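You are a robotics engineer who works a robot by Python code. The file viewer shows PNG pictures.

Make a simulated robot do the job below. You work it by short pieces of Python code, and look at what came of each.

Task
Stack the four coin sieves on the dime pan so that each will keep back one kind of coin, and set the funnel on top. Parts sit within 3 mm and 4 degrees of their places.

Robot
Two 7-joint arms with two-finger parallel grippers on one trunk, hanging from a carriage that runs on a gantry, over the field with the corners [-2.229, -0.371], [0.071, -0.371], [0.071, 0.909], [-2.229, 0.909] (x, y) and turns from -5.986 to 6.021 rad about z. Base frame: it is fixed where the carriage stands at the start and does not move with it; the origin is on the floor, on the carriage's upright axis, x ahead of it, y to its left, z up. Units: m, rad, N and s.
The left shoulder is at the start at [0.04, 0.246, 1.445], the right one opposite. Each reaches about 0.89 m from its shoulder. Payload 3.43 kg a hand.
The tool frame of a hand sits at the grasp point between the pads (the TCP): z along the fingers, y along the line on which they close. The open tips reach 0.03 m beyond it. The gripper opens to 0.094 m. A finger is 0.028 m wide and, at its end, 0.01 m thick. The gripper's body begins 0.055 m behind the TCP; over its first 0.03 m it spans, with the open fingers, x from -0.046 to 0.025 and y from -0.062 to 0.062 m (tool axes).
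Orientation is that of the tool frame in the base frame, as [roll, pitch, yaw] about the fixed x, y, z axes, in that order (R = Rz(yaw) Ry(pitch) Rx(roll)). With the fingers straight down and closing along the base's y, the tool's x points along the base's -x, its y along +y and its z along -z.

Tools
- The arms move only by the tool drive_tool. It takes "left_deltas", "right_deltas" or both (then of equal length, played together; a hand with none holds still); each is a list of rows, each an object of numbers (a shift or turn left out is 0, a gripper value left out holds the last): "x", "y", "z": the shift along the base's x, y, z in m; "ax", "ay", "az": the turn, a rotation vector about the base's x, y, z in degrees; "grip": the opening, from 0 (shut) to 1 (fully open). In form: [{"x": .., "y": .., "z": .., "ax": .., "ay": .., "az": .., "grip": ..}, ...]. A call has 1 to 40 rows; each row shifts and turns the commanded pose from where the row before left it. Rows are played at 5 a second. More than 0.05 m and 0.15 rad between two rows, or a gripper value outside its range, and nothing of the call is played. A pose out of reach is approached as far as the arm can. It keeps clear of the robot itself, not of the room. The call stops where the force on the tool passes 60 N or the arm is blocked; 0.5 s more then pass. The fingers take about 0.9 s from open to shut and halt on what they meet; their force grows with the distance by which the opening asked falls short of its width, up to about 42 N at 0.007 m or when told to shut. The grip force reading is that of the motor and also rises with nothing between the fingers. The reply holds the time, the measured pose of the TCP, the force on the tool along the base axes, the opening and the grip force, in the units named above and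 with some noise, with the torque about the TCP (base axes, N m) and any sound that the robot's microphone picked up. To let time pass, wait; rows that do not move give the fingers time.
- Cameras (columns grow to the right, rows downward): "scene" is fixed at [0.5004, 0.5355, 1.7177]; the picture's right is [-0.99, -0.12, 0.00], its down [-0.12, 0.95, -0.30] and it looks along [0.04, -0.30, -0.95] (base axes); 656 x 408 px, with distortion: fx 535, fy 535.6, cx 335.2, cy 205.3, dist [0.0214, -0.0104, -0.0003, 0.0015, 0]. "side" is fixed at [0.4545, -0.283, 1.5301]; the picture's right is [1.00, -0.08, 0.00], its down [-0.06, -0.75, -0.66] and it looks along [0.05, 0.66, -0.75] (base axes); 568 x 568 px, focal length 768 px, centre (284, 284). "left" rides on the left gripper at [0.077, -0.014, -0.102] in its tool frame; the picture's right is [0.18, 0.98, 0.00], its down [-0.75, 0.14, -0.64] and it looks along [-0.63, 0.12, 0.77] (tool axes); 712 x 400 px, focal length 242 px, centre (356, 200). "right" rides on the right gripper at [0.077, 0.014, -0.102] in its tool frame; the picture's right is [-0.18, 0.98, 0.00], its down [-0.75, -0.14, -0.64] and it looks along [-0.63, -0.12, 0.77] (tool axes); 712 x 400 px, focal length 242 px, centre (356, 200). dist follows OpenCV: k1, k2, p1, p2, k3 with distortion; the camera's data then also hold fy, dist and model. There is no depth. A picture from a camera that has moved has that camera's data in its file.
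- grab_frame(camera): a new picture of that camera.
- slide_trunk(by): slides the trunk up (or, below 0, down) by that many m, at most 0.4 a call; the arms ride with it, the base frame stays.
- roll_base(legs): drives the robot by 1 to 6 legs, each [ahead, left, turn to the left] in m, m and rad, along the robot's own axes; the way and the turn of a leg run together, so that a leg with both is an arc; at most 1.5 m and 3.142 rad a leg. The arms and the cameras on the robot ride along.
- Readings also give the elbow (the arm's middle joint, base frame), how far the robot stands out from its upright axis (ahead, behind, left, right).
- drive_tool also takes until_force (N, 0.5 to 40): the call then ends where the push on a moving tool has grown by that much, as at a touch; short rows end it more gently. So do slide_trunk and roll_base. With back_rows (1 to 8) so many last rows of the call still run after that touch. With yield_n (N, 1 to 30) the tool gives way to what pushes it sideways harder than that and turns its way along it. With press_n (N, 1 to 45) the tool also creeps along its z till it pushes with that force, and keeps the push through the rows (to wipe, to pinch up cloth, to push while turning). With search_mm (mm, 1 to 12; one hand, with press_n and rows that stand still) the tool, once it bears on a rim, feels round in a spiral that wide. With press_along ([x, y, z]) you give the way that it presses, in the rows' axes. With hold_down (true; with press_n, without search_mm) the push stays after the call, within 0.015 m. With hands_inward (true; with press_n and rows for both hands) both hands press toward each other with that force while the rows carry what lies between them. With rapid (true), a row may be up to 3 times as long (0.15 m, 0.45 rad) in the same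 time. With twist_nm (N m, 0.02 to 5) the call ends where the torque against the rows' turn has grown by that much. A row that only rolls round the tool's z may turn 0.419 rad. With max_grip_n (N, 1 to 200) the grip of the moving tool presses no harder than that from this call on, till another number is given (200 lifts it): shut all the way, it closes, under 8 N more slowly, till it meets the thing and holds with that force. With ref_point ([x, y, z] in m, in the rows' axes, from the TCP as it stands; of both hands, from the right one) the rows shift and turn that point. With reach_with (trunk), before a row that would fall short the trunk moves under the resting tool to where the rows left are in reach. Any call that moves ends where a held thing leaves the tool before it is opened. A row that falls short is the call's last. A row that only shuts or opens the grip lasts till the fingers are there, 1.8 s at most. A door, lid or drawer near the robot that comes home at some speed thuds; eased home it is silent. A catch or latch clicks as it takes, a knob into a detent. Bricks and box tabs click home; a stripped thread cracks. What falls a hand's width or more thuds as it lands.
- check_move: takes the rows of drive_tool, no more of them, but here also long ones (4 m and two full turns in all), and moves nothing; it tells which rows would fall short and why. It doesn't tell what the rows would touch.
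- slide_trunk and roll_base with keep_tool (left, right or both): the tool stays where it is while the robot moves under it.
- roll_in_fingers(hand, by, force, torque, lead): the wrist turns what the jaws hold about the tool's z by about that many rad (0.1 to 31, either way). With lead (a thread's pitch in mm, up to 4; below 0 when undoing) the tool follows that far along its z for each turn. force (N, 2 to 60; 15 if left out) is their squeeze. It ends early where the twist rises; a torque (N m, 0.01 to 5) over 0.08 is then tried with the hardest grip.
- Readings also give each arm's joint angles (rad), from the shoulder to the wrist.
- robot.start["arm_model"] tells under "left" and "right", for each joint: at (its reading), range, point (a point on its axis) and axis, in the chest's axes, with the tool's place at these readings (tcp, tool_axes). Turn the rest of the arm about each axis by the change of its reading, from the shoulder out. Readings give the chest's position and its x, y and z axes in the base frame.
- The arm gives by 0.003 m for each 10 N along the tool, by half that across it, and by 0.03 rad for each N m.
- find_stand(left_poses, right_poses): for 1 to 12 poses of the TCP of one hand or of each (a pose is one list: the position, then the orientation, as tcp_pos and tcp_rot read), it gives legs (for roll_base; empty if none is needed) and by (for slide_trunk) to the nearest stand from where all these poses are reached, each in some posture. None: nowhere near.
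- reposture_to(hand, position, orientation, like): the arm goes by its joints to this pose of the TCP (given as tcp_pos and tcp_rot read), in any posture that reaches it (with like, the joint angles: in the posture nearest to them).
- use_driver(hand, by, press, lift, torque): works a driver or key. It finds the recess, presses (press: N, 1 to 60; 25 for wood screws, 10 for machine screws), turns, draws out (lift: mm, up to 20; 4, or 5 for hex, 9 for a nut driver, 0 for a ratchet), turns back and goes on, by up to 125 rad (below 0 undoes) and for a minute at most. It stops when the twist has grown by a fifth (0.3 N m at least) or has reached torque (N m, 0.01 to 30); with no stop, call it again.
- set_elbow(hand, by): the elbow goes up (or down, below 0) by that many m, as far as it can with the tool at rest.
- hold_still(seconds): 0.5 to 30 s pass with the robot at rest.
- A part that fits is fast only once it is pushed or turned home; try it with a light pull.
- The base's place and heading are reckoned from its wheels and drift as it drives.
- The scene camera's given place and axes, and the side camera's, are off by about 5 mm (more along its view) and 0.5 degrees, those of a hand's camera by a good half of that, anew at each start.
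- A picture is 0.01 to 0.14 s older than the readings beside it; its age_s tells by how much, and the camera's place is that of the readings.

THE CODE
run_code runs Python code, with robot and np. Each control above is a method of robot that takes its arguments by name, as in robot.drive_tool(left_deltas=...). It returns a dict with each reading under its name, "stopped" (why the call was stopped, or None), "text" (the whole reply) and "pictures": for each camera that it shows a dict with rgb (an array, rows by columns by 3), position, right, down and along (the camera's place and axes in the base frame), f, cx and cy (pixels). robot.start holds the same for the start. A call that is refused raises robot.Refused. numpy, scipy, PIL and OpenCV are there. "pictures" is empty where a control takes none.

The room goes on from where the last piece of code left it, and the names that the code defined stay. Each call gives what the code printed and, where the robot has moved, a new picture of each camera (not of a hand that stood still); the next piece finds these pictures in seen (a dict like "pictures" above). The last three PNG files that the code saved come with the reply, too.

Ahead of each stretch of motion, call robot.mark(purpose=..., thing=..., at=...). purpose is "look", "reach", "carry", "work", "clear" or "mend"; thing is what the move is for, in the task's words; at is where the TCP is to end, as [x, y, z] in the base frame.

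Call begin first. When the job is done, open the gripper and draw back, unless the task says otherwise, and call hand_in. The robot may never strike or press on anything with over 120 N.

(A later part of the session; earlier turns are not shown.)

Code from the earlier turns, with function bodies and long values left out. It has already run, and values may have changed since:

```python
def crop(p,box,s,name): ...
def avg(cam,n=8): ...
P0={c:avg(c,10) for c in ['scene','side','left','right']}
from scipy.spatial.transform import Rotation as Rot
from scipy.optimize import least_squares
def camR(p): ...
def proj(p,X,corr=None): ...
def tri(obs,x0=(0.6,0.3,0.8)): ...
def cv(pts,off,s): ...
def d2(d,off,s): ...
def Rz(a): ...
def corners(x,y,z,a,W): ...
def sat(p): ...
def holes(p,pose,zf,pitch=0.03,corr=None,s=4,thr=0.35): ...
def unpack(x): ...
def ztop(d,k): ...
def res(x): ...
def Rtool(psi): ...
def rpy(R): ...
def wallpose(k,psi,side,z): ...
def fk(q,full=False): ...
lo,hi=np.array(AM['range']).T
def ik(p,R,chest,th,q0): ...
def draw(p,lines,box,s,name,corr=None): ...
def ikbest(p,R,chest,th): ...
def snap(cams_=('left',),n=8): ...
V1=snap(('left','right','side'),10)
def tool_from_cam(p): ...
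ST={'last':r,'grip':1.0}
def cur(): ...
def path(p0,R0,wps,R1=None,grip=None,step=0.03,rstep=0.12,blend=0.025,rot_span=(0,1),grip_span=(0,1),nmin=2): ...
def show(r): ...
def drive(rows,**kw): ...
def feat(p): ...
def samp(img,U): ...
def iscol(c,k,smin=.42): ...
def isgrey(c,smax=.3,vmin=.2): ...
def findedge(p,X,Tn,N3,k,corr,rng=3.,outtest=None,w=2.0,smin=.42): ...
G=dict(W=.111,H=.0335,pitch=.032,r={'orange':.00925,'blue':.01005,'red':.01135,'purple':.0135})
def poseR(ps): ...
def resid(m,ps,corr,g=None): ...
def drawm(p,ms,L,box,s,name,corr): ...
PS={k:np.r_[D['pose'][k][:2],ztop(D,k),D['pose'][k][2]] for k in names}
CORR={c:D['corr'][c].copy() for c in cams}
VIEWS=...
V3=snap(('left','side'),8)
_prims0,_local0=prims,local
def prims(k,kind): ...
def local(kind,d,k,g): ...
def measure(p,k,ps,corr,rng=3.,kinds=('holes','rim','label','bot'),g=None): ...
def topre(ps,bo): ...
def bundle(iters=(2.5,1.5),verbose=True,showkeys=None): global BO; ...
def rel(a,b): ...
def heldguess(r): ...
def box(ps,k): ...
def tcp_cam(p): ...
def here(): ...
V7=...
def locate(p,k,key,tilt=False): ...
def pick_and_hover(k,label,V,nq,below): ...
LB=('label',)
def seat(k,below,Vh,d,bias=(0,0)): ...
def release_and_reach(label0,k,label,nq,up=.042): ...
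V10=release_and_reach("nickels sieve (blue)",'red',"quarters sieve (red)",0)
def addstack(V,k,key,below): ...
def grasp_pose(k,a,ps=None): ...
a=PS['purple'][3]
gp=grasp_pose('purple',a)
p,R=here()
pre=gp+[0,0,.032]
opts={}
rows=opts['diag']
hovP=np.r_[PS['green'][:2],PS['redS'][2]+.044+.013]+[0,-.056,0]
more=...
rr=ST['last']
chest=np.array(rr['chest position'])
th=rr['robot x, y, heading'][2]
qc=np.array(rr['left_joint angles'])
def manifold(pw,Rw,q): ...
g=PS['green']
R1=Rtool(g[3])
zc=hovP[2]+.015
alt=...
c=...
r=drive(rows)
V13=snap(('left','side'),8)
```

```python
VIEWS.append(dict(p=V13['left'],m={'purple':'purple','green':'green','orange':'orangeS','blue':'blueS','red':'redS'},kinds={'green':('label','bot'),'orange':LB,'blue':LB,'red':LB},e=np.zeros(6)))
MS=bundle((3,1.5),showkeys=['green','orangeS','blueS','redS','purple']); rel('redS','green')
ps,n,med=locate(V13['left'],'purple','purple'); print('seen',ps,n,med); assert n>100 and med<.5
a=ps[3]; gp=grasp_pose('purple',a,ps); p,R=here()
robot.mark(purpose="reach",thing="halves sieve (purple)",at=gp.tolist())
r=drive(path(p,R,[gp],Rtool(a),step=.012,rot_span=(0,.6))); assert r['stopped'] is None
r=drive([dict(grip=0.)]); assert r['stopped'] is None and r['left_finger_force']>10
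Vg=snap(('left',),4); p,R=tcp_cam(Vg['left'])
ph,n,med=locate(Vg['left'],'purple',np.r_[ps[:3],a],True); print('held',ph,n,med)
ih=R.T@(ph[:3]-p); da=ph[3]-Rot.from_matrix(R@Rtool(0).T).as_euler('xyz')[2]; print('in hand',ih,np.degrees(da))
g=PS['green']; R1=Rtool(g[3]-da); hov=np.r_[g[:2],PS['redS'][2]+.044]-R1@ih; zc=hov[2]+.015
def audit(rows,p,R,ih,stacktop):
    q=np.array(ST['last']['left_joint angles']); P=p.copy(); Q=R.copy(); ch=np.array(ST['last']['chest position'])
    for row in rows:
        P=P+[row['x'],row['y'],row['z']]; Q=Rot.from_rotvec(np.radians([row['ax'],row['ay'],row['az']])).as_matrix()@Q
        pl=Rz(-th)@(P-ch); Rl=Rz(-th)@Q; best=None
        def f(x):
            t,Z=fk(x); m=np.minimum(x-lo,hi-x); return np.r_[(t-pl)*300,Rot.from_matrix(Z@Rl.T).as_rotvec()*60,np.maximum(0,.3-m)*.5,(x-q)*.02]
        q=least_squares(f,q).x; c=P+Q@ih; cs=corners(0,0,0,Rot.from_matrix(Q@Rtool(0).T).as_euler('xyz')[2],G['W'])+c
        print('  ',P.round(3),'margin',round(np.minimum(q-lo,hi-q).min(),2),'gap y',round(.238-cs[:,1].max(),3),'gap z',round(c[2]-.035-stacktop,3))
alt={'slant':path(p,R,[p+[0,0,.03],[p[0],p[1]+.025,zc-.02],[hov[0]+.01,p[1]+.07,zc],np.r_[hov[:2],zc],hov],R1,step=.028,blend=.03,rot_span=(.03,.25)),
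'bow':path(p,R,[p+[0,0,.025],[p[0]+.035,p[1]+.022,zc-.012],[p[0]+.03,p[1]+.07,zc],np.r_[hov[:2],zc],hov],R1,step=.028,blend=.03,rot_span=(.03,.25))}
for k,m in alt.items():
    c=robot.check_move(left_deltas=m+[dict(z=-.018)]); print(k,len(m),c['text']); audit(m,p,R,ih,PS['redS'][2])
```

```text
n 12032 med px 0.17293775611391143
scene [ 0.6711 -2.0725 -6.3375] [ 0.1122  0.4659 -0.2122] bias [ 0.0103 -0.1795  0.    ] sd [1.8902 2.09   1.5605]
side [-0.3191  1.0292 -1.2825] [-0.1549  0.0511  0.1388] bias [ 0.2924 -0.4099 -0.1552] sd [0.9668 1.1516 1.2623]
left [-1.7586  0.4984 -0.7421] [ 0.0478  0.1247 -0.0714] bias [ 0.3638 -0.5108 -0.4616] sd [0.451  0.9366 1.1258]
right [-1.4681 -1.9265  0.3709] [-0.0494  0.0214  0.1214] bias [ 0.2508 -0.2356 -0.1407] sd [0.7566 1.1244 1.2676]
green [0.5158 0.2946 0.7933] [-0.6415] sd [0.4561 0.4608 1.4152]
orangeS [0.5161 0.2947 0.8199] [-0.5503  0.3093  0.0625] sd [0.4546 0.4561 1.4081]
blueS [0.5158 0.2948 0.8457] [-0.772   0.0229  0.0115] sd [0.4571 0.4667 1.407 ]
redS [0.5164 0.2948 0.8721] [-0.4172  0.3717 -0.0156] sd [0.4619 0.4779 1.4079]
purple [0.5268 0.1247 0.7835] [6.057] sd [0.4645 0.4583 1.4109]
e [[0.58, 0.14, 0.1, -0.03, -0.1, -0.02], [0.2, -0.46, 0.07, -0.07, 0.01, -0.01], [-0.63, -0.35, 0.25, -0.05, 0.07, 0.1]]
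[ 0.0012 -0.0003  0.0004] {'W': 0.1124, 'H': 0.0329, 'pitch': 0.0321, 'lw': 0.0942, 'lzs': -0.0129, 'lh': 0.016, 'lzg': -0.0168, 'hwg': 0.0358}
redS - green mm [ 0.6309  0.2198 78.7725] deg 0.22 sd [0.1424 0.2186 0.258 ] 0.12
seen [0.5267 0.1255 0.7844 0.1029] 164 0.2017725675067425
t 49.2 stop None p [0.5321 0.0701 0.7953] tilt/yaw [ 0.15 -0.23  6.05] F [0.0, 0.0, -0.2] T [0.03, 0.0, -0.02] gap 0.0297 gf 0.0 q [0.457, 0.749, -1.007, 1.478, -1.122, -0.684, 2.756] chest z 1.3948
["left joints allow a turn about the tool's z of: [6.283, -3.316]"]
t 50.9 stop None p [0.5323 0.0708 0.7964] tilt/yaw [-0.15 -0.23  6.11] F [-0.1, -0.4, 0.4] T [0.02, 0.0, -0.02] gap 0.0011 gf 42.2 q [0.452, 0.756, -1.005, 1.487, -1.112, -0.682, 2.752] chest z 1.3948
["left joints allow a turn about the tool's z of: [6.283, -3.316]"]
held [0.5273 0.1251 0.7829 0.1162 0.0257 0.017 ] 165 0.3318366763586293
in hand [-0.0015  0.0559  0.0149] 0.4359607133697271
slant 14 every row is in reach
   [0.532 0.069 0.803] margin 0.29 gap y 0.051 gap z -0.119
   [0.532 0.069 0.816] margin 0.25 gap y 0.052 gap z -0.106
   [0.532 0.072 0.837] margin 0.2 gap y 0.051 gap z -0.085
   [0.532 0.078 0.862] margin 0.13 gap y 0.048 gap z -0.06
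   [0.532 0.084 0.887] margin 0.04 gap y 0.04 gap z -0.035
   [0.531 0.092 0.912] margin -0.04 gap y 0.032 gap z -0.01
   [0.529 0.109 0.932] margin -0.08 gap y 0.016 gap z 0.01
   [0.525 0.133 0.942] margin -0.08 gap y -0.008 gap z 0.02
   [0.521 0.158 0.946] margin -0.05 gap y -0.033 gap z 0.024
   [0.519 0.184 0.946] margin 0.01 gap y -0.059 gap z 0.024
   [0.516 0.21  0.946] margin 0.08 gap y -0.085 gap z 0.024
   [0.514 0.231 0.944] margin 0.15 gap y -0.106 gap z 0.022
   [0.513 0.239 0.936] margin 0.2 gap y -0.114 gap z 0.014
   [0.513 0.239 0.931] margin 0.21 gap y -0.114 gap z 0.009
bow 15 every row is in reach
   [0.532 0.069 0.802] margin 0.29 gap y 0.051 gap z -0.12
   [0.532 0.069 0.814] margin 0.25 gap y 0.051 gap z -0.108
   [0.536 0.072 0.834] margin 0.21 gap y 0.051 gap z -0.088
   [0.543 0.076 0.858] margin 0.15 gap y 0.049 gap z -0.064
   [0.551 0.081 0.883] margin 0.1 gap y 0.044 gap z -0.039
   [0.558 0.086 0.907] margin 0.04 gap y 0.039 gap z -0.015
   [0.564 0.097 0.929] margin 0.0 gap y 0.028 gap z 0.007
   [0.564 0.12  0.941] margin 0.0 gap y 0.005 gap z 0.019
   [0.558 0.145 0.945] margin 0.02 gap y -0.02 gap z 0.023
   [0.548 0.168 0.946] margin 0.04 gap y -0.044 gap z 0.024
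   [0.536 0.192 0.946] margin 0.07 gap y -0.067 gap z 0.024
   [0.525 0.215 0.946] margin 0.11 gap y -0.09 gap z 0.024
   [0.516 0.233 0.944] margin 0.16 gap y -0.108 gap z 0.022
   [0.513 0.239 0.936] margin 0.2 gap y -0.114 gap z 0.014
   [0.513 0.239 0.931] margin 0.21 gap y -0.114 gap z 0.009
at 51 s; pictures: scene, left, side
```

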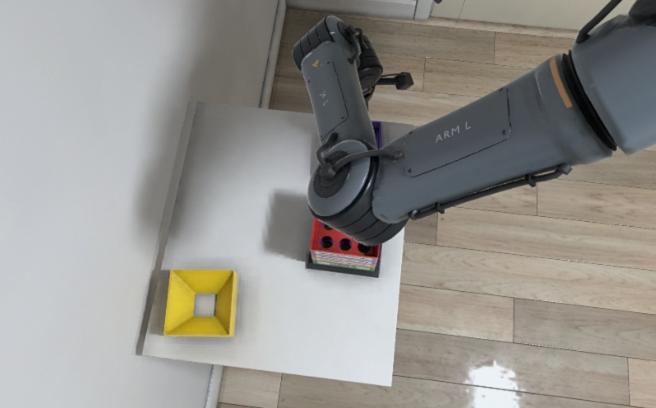

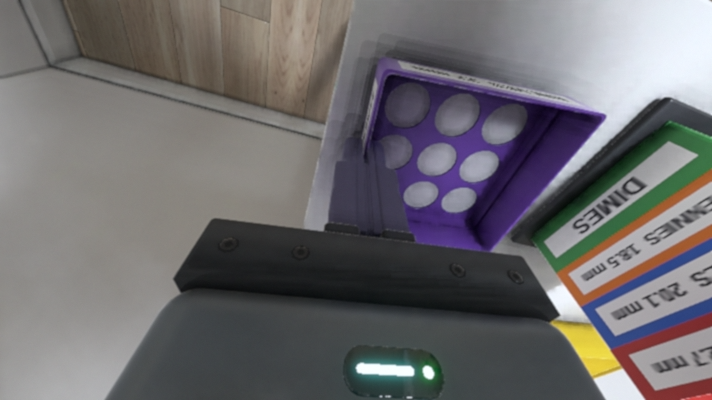

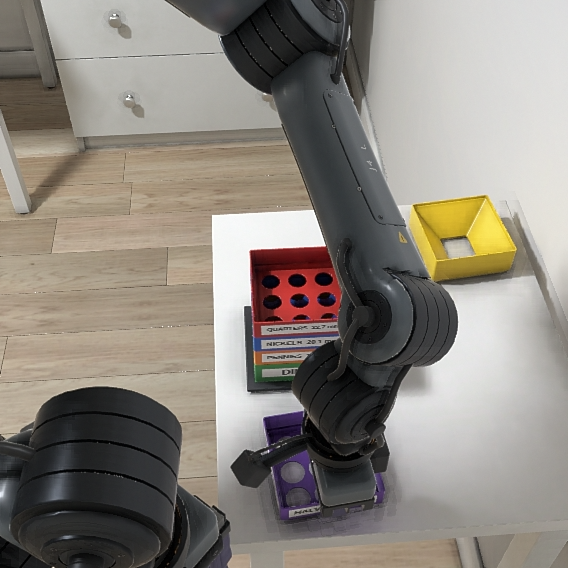

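```python
ihp=np.array([-.0008,.0558,.0135]); R1=Rtool(g[3]-.003); hov=np.r_[g[:2],PS['redS'][2]+.046]-R1@ihp; zc=hov[2]+.014
rows=path(p,R,[p+[0,0,.02],[p[0]+.055,p[1]+.024,zc-.012],[p[0]+.045,p[1]+.075,zc],np.r_[hov[:2],zc],hov],R1,step=.028,blend=.03,rot_span=(.03,.25))
c=robot.check_move(left_deltas=rows+[dict(z=-.018)]); print(len(rows),c['text']); audit(rows,p,R,ihp,PS['redS'][2])
if 'every row' in c['text']:
    robot.mark(purpose="carry",thing="halves sieve (purple) onto the stack",at=(hov-[0,0,.0195]).tolist())
    r=drive(rows); V14=snap(('left','side'),8); V14['r']=r; p,R=tcp_cam(V14['left']); print(hov,p)
    PS['purpleH']=np.r_[p+R@ihp,g[3],0,0]
    PS['purpleH'],n,med=locate(V14['left'],'purple','purpleH'); print(PS['purpleH'],n,med)
    addstack(V14,'purple','purpleH',['orange','blue','red'])
    MS=bundle((2.5,1.5),verbose=False); d=rel('purpleH','redS'); dg=rel('purpleH','green'); print(np.degrees(PS['purpleH'][3:]))
    L=box(PS['purpleH'],'purple')+box(PS['redS'],'red')
    drawm(V14['left'],MS,L,(300,0,660,270),4,'a.png',CORR['left']+VIEWS[-2]['e']); drawm(V14['side'],MS,L,(235,205,370,400),6,'b.png',CORR['side'])
```

```text
15 every row is in reach
   [0.532 0.069 0.803] margin 0.29 gap y 0.051 gap z -0.118
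   [0.533 0.07  0.815] margin 0.25 gap y 0.051 gap z -0.106
   [0.54  0.073 0.834] margin 0.21 gap y 0.05 gap z -0.087
   [0.551 0.078 0.858] margin 0.17 gap y 0.048 gap z -0.063
   [0.562 0.083 0.882] margin 0.13 gap y 0.043 gap z -0.039
   [0.574 0.088 0.906] margin 0.08 gap y 0.038 gap z -0.015
   [0.582 0.098 0.928] margin 0.05 gap y 0.027 gap z 0.008
   [0.581 0.122 0.94 ] margin 0.05 gap y 0.003 gap z 0.02
   [0.573 0.147 0.944] margin 0.06 gap y -0.022 gap z 0.024
   [0.56  0.17  0.946] margin 0.07 gap y -0.045 gap z 0.025
   [0.545 0.193 0.946] margin 0.09 gap y -0.068 gap z 0.025
   [0.53  0.215 0.946] margin 0.12 gap y -0.09 gap z 0.025
   [0.519 0.232 0.944] margin 0.16 gap y -0.107 gap z 0.023
   [0.514 0.239 0.936] margin 0.19 gap y -0.114 gap z 0.016
   [0.514 0.239 0.932] margin 0.21 gap y -0.114 gap z 0.011
t 54.2 stop None p [0.5145 0.2389 0.9316] tilt/yaw [-0.09  0.23 -0.95] F [0.5, 0.7, -0.6] T [-0.03, -0.01, -0.02] gap 0.0011 gf 41.8 q [0.485, 1.452, -1.182, 2.159, -1.018, -0.452, 2.85] chest z 1.3941
["left joints allow a turn about the tool's z of: [5.76, -0.175]"]
[0.5142 0.2388 0.9316] [0.5132 0.2387 0.9317]
[ 0.5146  0.2955  0.9173 -0.0123 -0.0016  0.0077] 166 0.29535265911237957
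purpleH - redS mm [-1.2805  0.345  45.1397] deg -0.31 sd [0.1913 0.3803 0.4203] 0.16
purpleH - green mm [ -0.6499   0.552  123.9269] deg -0.1 sd [0.1983 0.3828 0.4404] 0.15
[-0.7523  0.0835  0.3546]
at 54 s; pictures: scene, left, side, a.png, b.png
```

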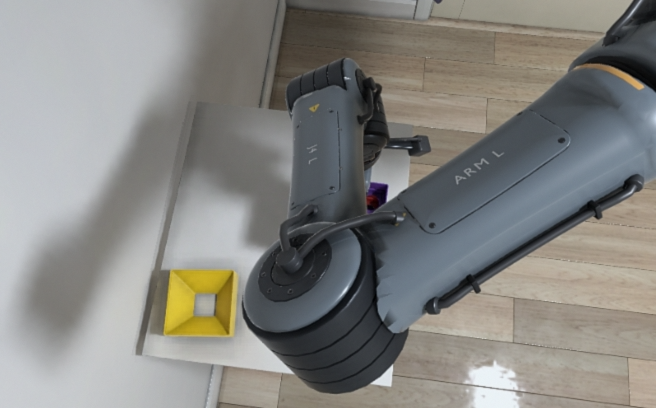

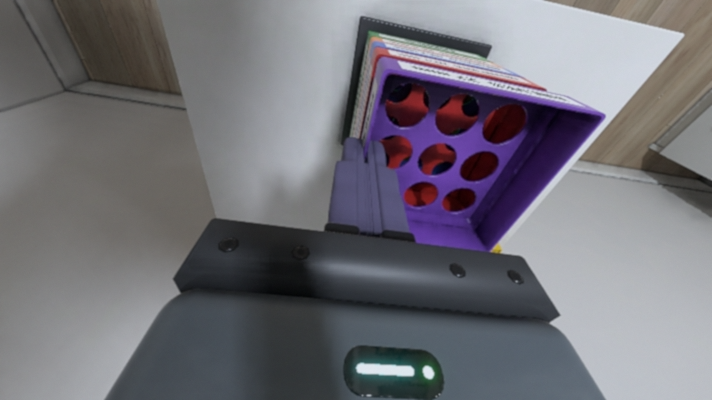

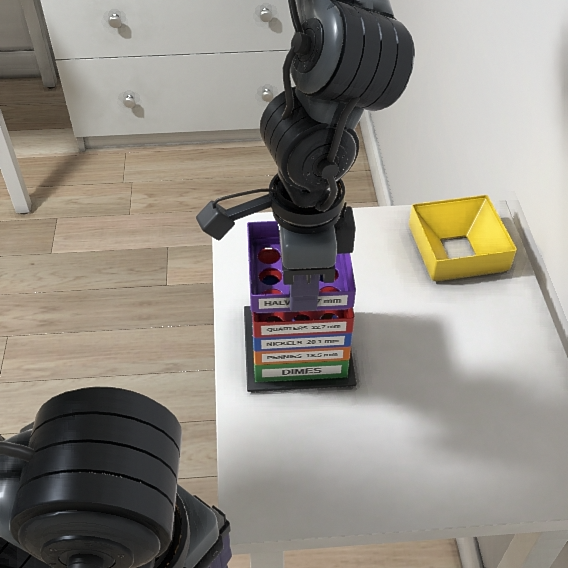

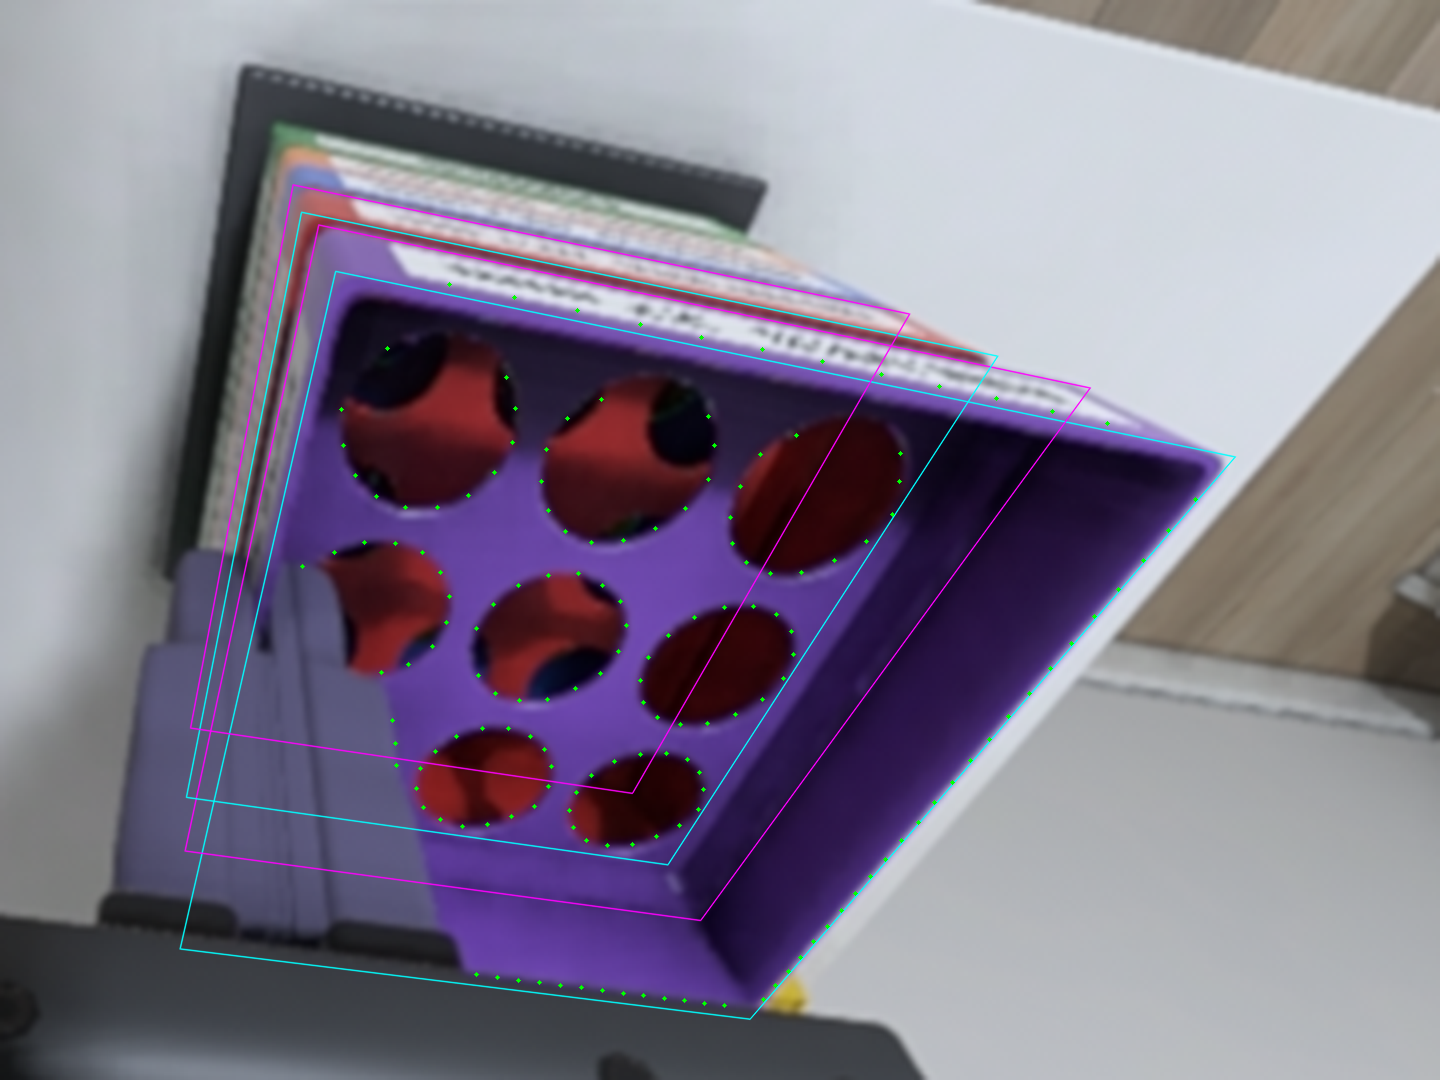

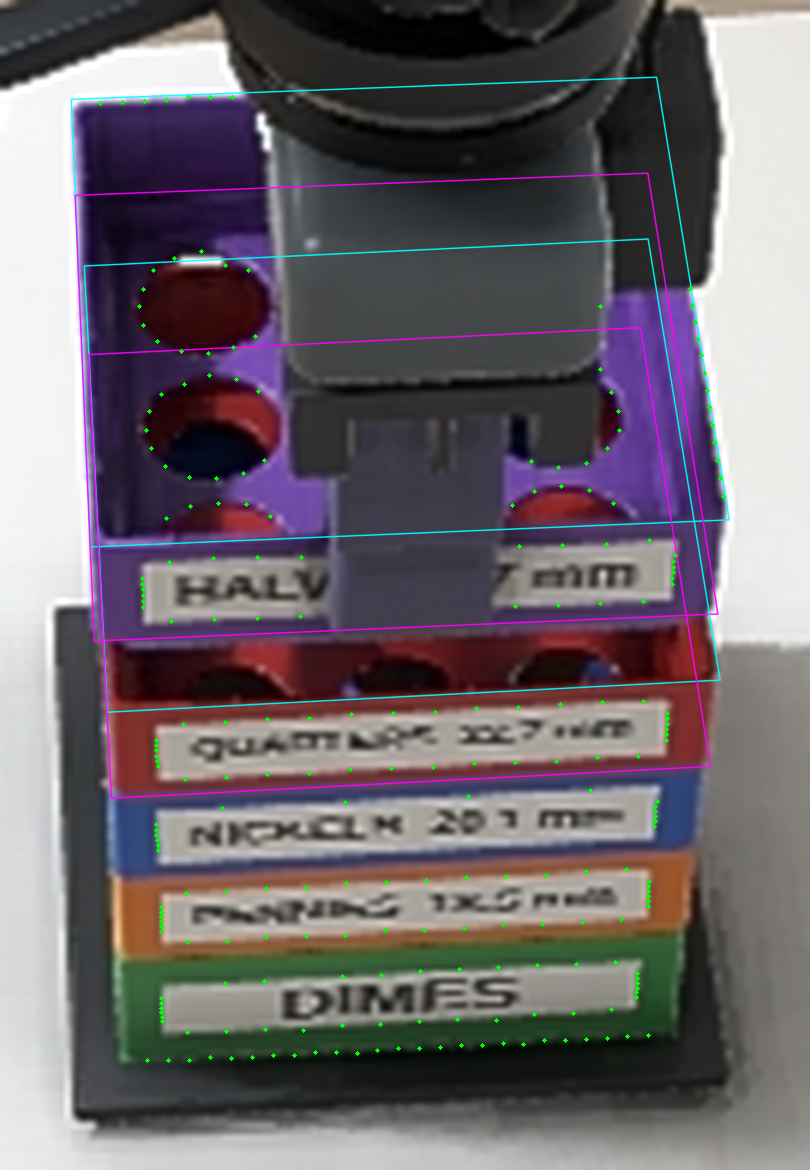

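```python
V15=seat('purple','redS',V14,np.array([-.001,.0004,.045,0.]))
addstack(V15,'purple','purpleS',['orange','blue','red'])
MS=bundle((2.5,1.5),verbose=False); rel('purpleS','redS'); rel('purpleS','green'); print(np.degrees(PS['purpleS'][3:]))
crop(V15['side'],(220,200,400,410),6,'b.png')
```

```text
t 56.8 stop stopped in row 11 (left hand): the force on the tool changed by as much as was asked; the commanded pose now lies on the row's line, as far along as the tool got p [0.5154 0.239  0.9095] tilt/yaw [-0.03  0.11 -0.89] F [-0.2, 0.2, 0.1] T [0.02, -0.06, 0.03] gap 0.0011 gf 42.2 q [0.461, 1.417, -1.196, 2.107, -0.977, -0.471, 2.81] chest z 1.3941
["left joints allow a turn about the tool's z of: [5.76, -0.175]", "stopped in row 11 (left hand): the force on the tool changed by as much as was asked; the commanded pose now lies on the row's line, as far along as the tool got"]
[ 0.0014  0.0006 -0.0197]
purpleS - redS mm [ 0.056   0.6045 25.2438] deg -0.38 sd [0.194  0.3736 0.4247] 0.16
purpleS - green mm [  0.6796   0.7813 104.047 ] deg -0.18 sd [0.1988 0.3778 0.4433] 0.15
[-0.85    0.1885  0.1159]
at 57 s; pictures: scene, left, side, b.png
```

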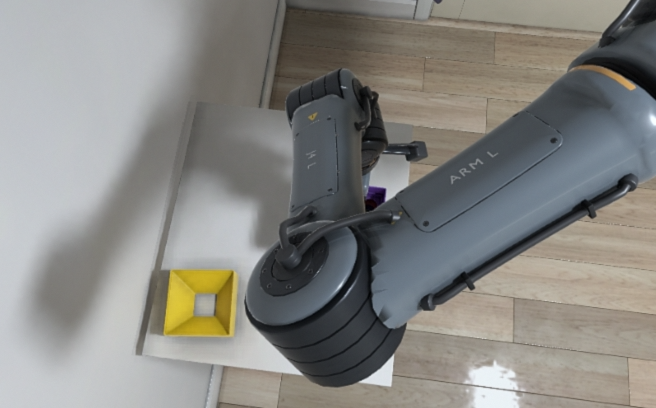

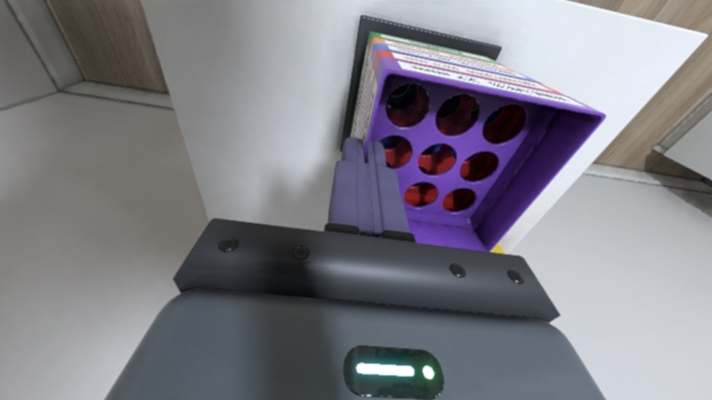

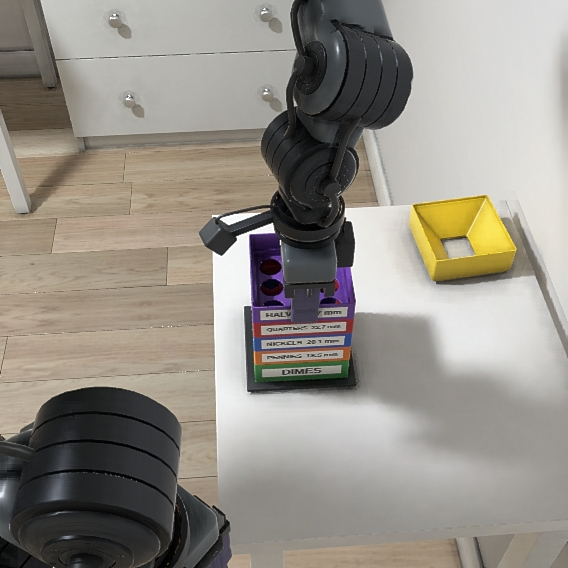

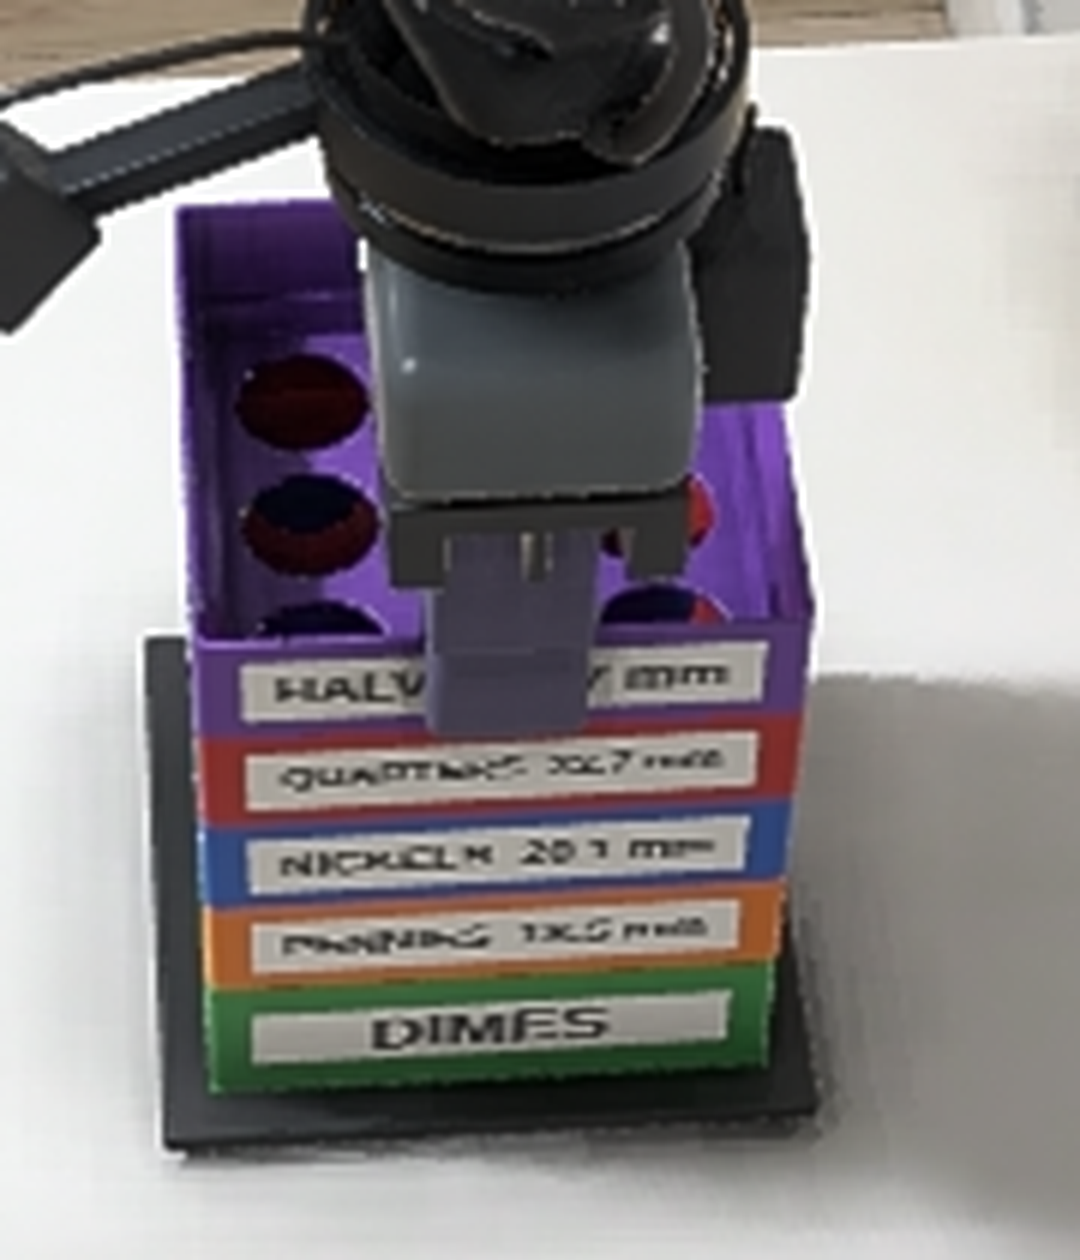

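```python
py=PS['yellow']; Ry=Rz(py[3]); print(py)
def vcorr(p):
    for v in VIEWS:
        if v['p'] is p: return CORR[p['cam']]+v['e']
    return CORR[p['cam']]
vs=[V10['left'],V1['left'],V3['left'],V7['left'],VIEWS[0]['p'],VIEWS[1]['p']]
# throat edges
dd=_prims0('yellow','rim'); dd=dd[np.abs(dd[:,2])<.75]
def thr(d,s,z): 
    t=np.c_[-d[:,1],d[:,0]]; return np.c_[(d[:,:2]+t*d[:,2:3])*s,np.full(len(d),z)]@Ry.T+py[:3],np.c_[t,0*t[:,0]]@Ry.T,-np.c_[d[:,:2],0*t[:,0]]@Ry.T
s0,z0=.019,-.040; TM=[]
for p_ in vs:
    X,Tn,N=thr(dd,s0,z0); c=(p_['position']-py[:3])@Ry; Xl=(X-py[:3])@Ry
    t=(0-Xl[:,2])/(c[2]-Xl[:,2]); Y=Xl+(c-Xl)*t[:,None]; keep=np.abs(Y[:,:2]).max(1)<.051
    if keep.sum()==0: continue
    M,n,ok=findedge(p_,X[keep],Tn[keep],N[keep],'yellow',vcorr(p_),4,outtest=lambda C:~iscol(C,'yellow',.4))
    d=dd[keep][ok]; far=((c-Xl[keep][ok])[:,:2]*d[:,:2]).sum(1)<0
    TM.append((p_,d,M[ok],n[ok],far)); print(p_['cam'],ok.sum(),far.sum())
def f(x):
    r=[]
    for p_,d,M,n,far in TM:
        if len(d)==0: continue
        X,_,_=thr(d,x[0],x[1]); X[:,2]+=far*x[2]; r.append(((proj(p_,X,vcorr(p_))-M)*n).sum(1))
    return np.concatenate(r)
s=least_squares(f,[s0,z0,0],loss='soft_l1',f_scale=.4,x_scale=.001); print('throat half, z, far dz',s.x,np.median(np.abs(s.fun)))
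th_=s.x
def sq(w,z): return corners(0,0,z,0,w)@Ry.T+py[:3]
L=[(sq(G['W'],0),(0,255,255)),(sq(G['W']-.004,0),(255,0,0)),(sq(G['W']-.004,-.004),(0,0,255)),(sq(2*th_[0],th_[1]),(255,0,255)),(sq(G['W'],-.038),(0,160,0))]
draw(V10['left'],L,(490,60,660,250),7,'a.png',vcorr(V10['left']))
crop(V10['left'],(490,60,660,250),7,'b.png')
draw(V3['left'],L,(540,140,712,320),7,'c.png',vcorr(V3['left']))
```

```text
[0.7553 0.4469 0.7954 0.11  ]
left 80 40
left 80 40
left 4 4
scene 80 40
side 59 40
throat half, z, far dz [ 0.0203 -0.0394 -0.0012] 0.3304150674810098
at 57 s; pictures: a.png, b.png, c.png
```

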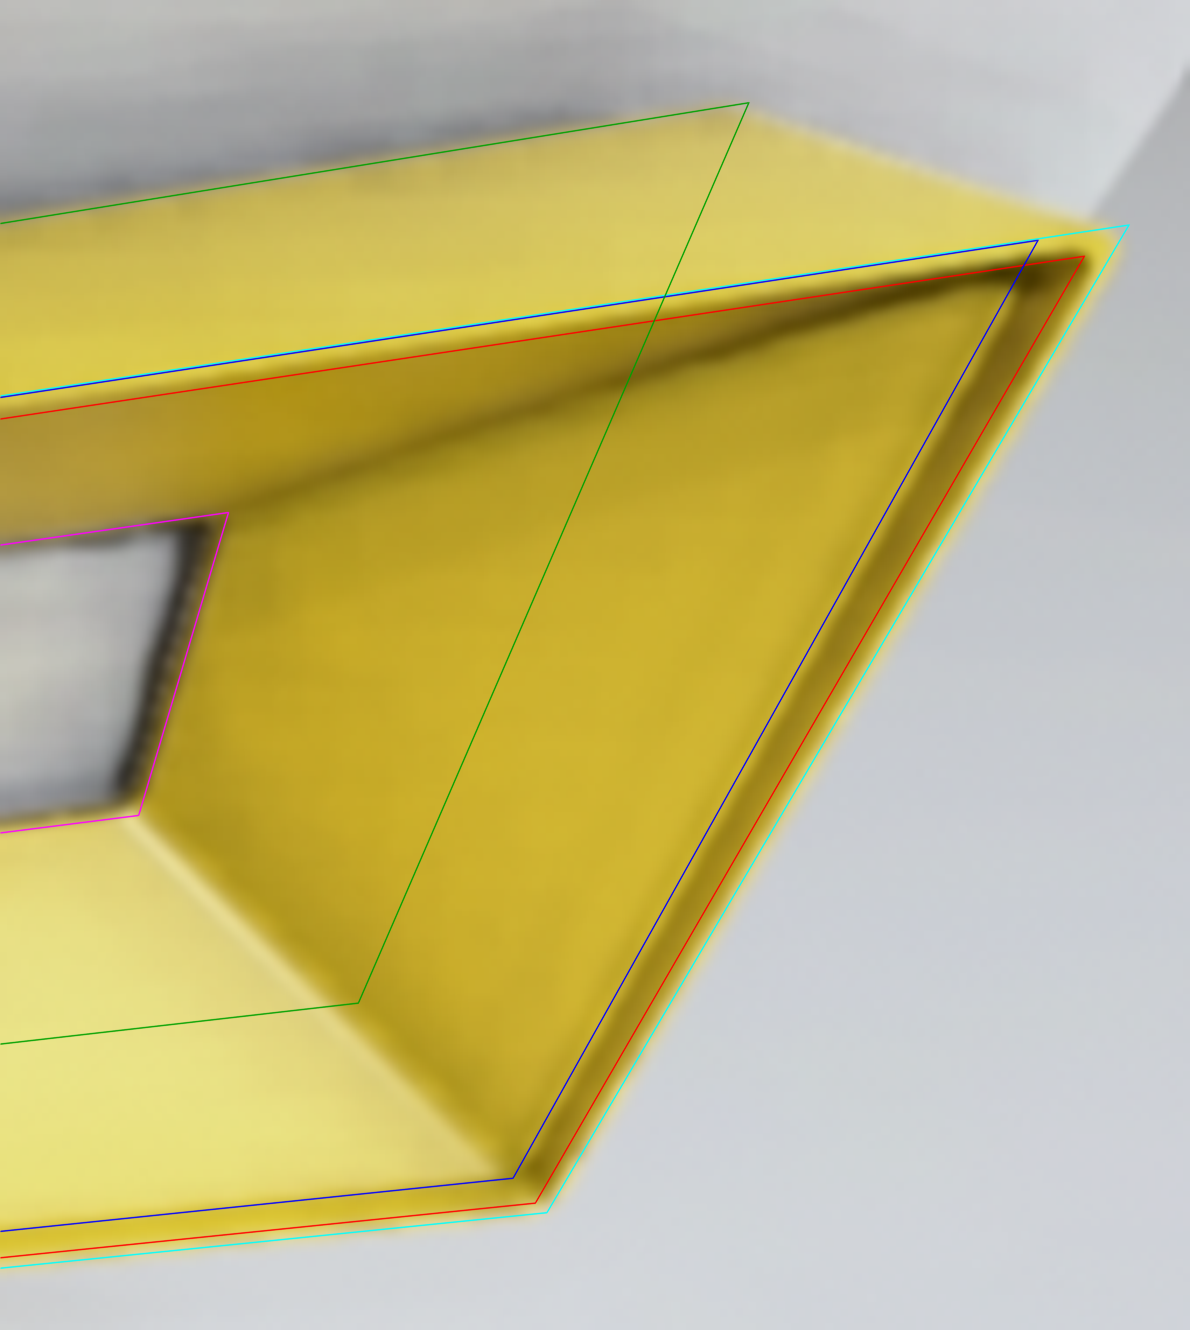

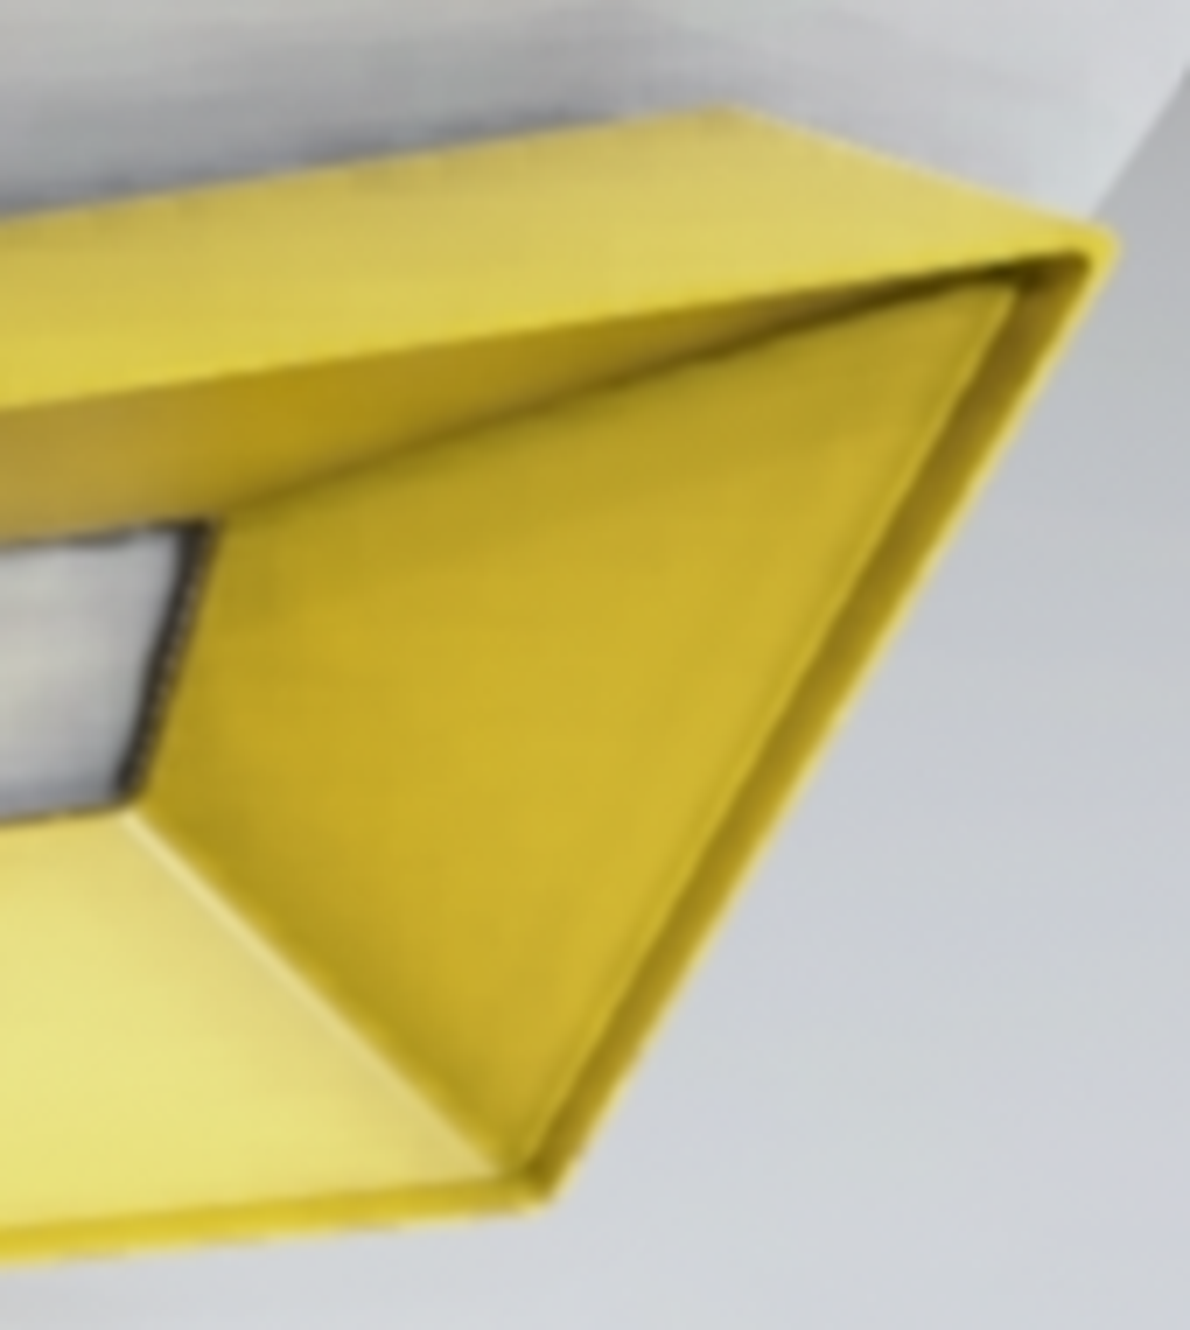

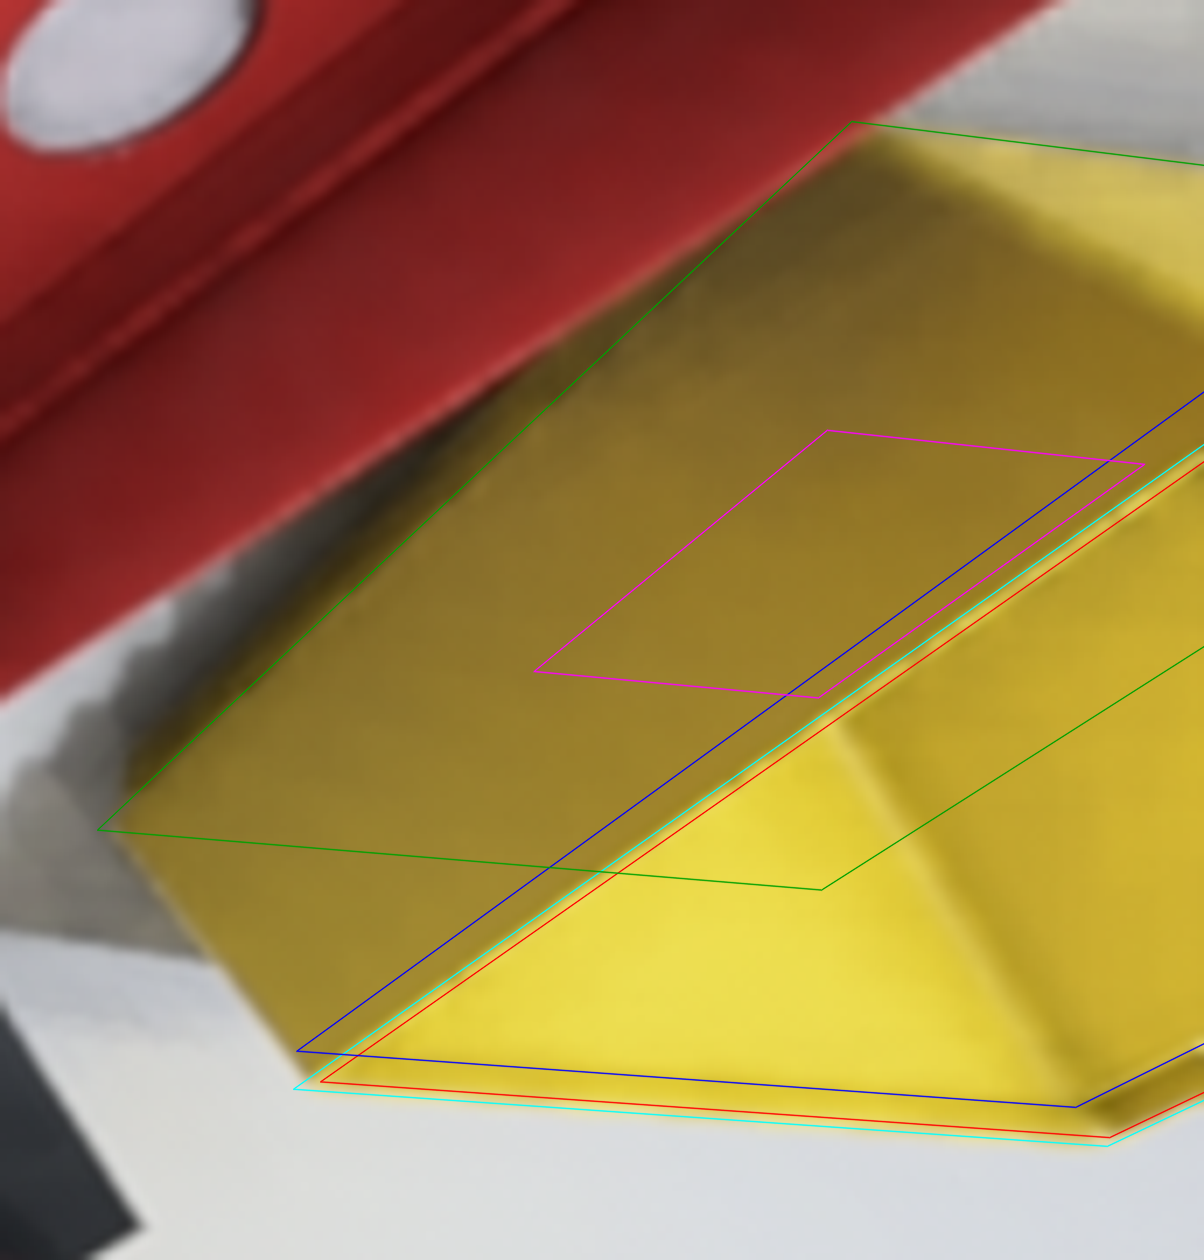

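```python
pv=V7['left']; t_,R_=tcp_cam(pv); co=CORR['left']
def onplane(uv,x):
    s=least_squares(lambda y:proj(pv,t_+R_@[x,y[0],y[1]],co)[0]-uv,[0,.02]); return s.x*1e3
for x in (.014,):
    for nm,uv in [('pad tip',(930,463)),('outer tip',(968,468)),('o1',(982,482)),('o2',(992,510)),('o3',(1000,548)),('step',(1030,560)),('pad up',(948,540)),('up',(1062,650)),('root',(1105,755))]:
        print(nm,onplane(np.array(uv)/3.2+[100,0],x))
zz=np.array([.03,.0,-.03])
def fl(y0,y1,x): return np.array([[x,y0,-.02],[x,y0,.03],[x,y1,.03],[x,y1,-.02]])@R_.T+t_
draw(pv,[(fl(.015,.025,.014),(0,255,255)),(fl(-.015,-.025,.014),(0,255,255))],(290,120,450,240),9,'a.png',co)
crop(P0['right'],(420,115,540,235),10,'b.png')
a=py[3]; p,R=here(); gF=np.r_[py[:2],py[2]-.046+.030+.0015]; pre=np.r_[py[:2],py[2]+.035]
rows=path(p,R,[p+[0,0,.044],np.r_[py[:2]-[.03,.025],p[2]+.036],pre],Rtool(a),grip=.08,grip_span=(.3,.9),step=.034,blend=.05,rot_span=(.5,.95))
hovF=np.r_[PS['green'][:2],PS['purpleS'][2]+.010+.0315]
back=path(gF,Rtool(a),[gF+[0,0,.03],[gF[0]-.05,gF[1]-.03,hovF[2]+.015],np.r_[hovF[:2],hovF[2]+.015],hovF],Rtool(PS['green'][3]),step=.034,blend=.05,rot_span=(.2,.8))
c=robot.check_move(left_deltas=rows+[dict(z=float(gF[2]-pre[2]))]+back+[dict(z=-.018),dict(z=.08)]); print(len(rows),len(back),c['text'])
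```

```text
pad tip [16.4753 28.3064]
outer tip [23.8976 28.9245]
o1 [25.8381 24.1867]
o2 [25.9891 14.2819]
o3 [25.1798  2.1436]
step [29.7691 -0.0556]
pad up [16.4943  2.0576]
up [ 29.5965 -22.0793]
root [ 30.1974 -41.0936]
17 16 every row is in reach
at 57 s; pictures: scene, side, a.png, b.png
```

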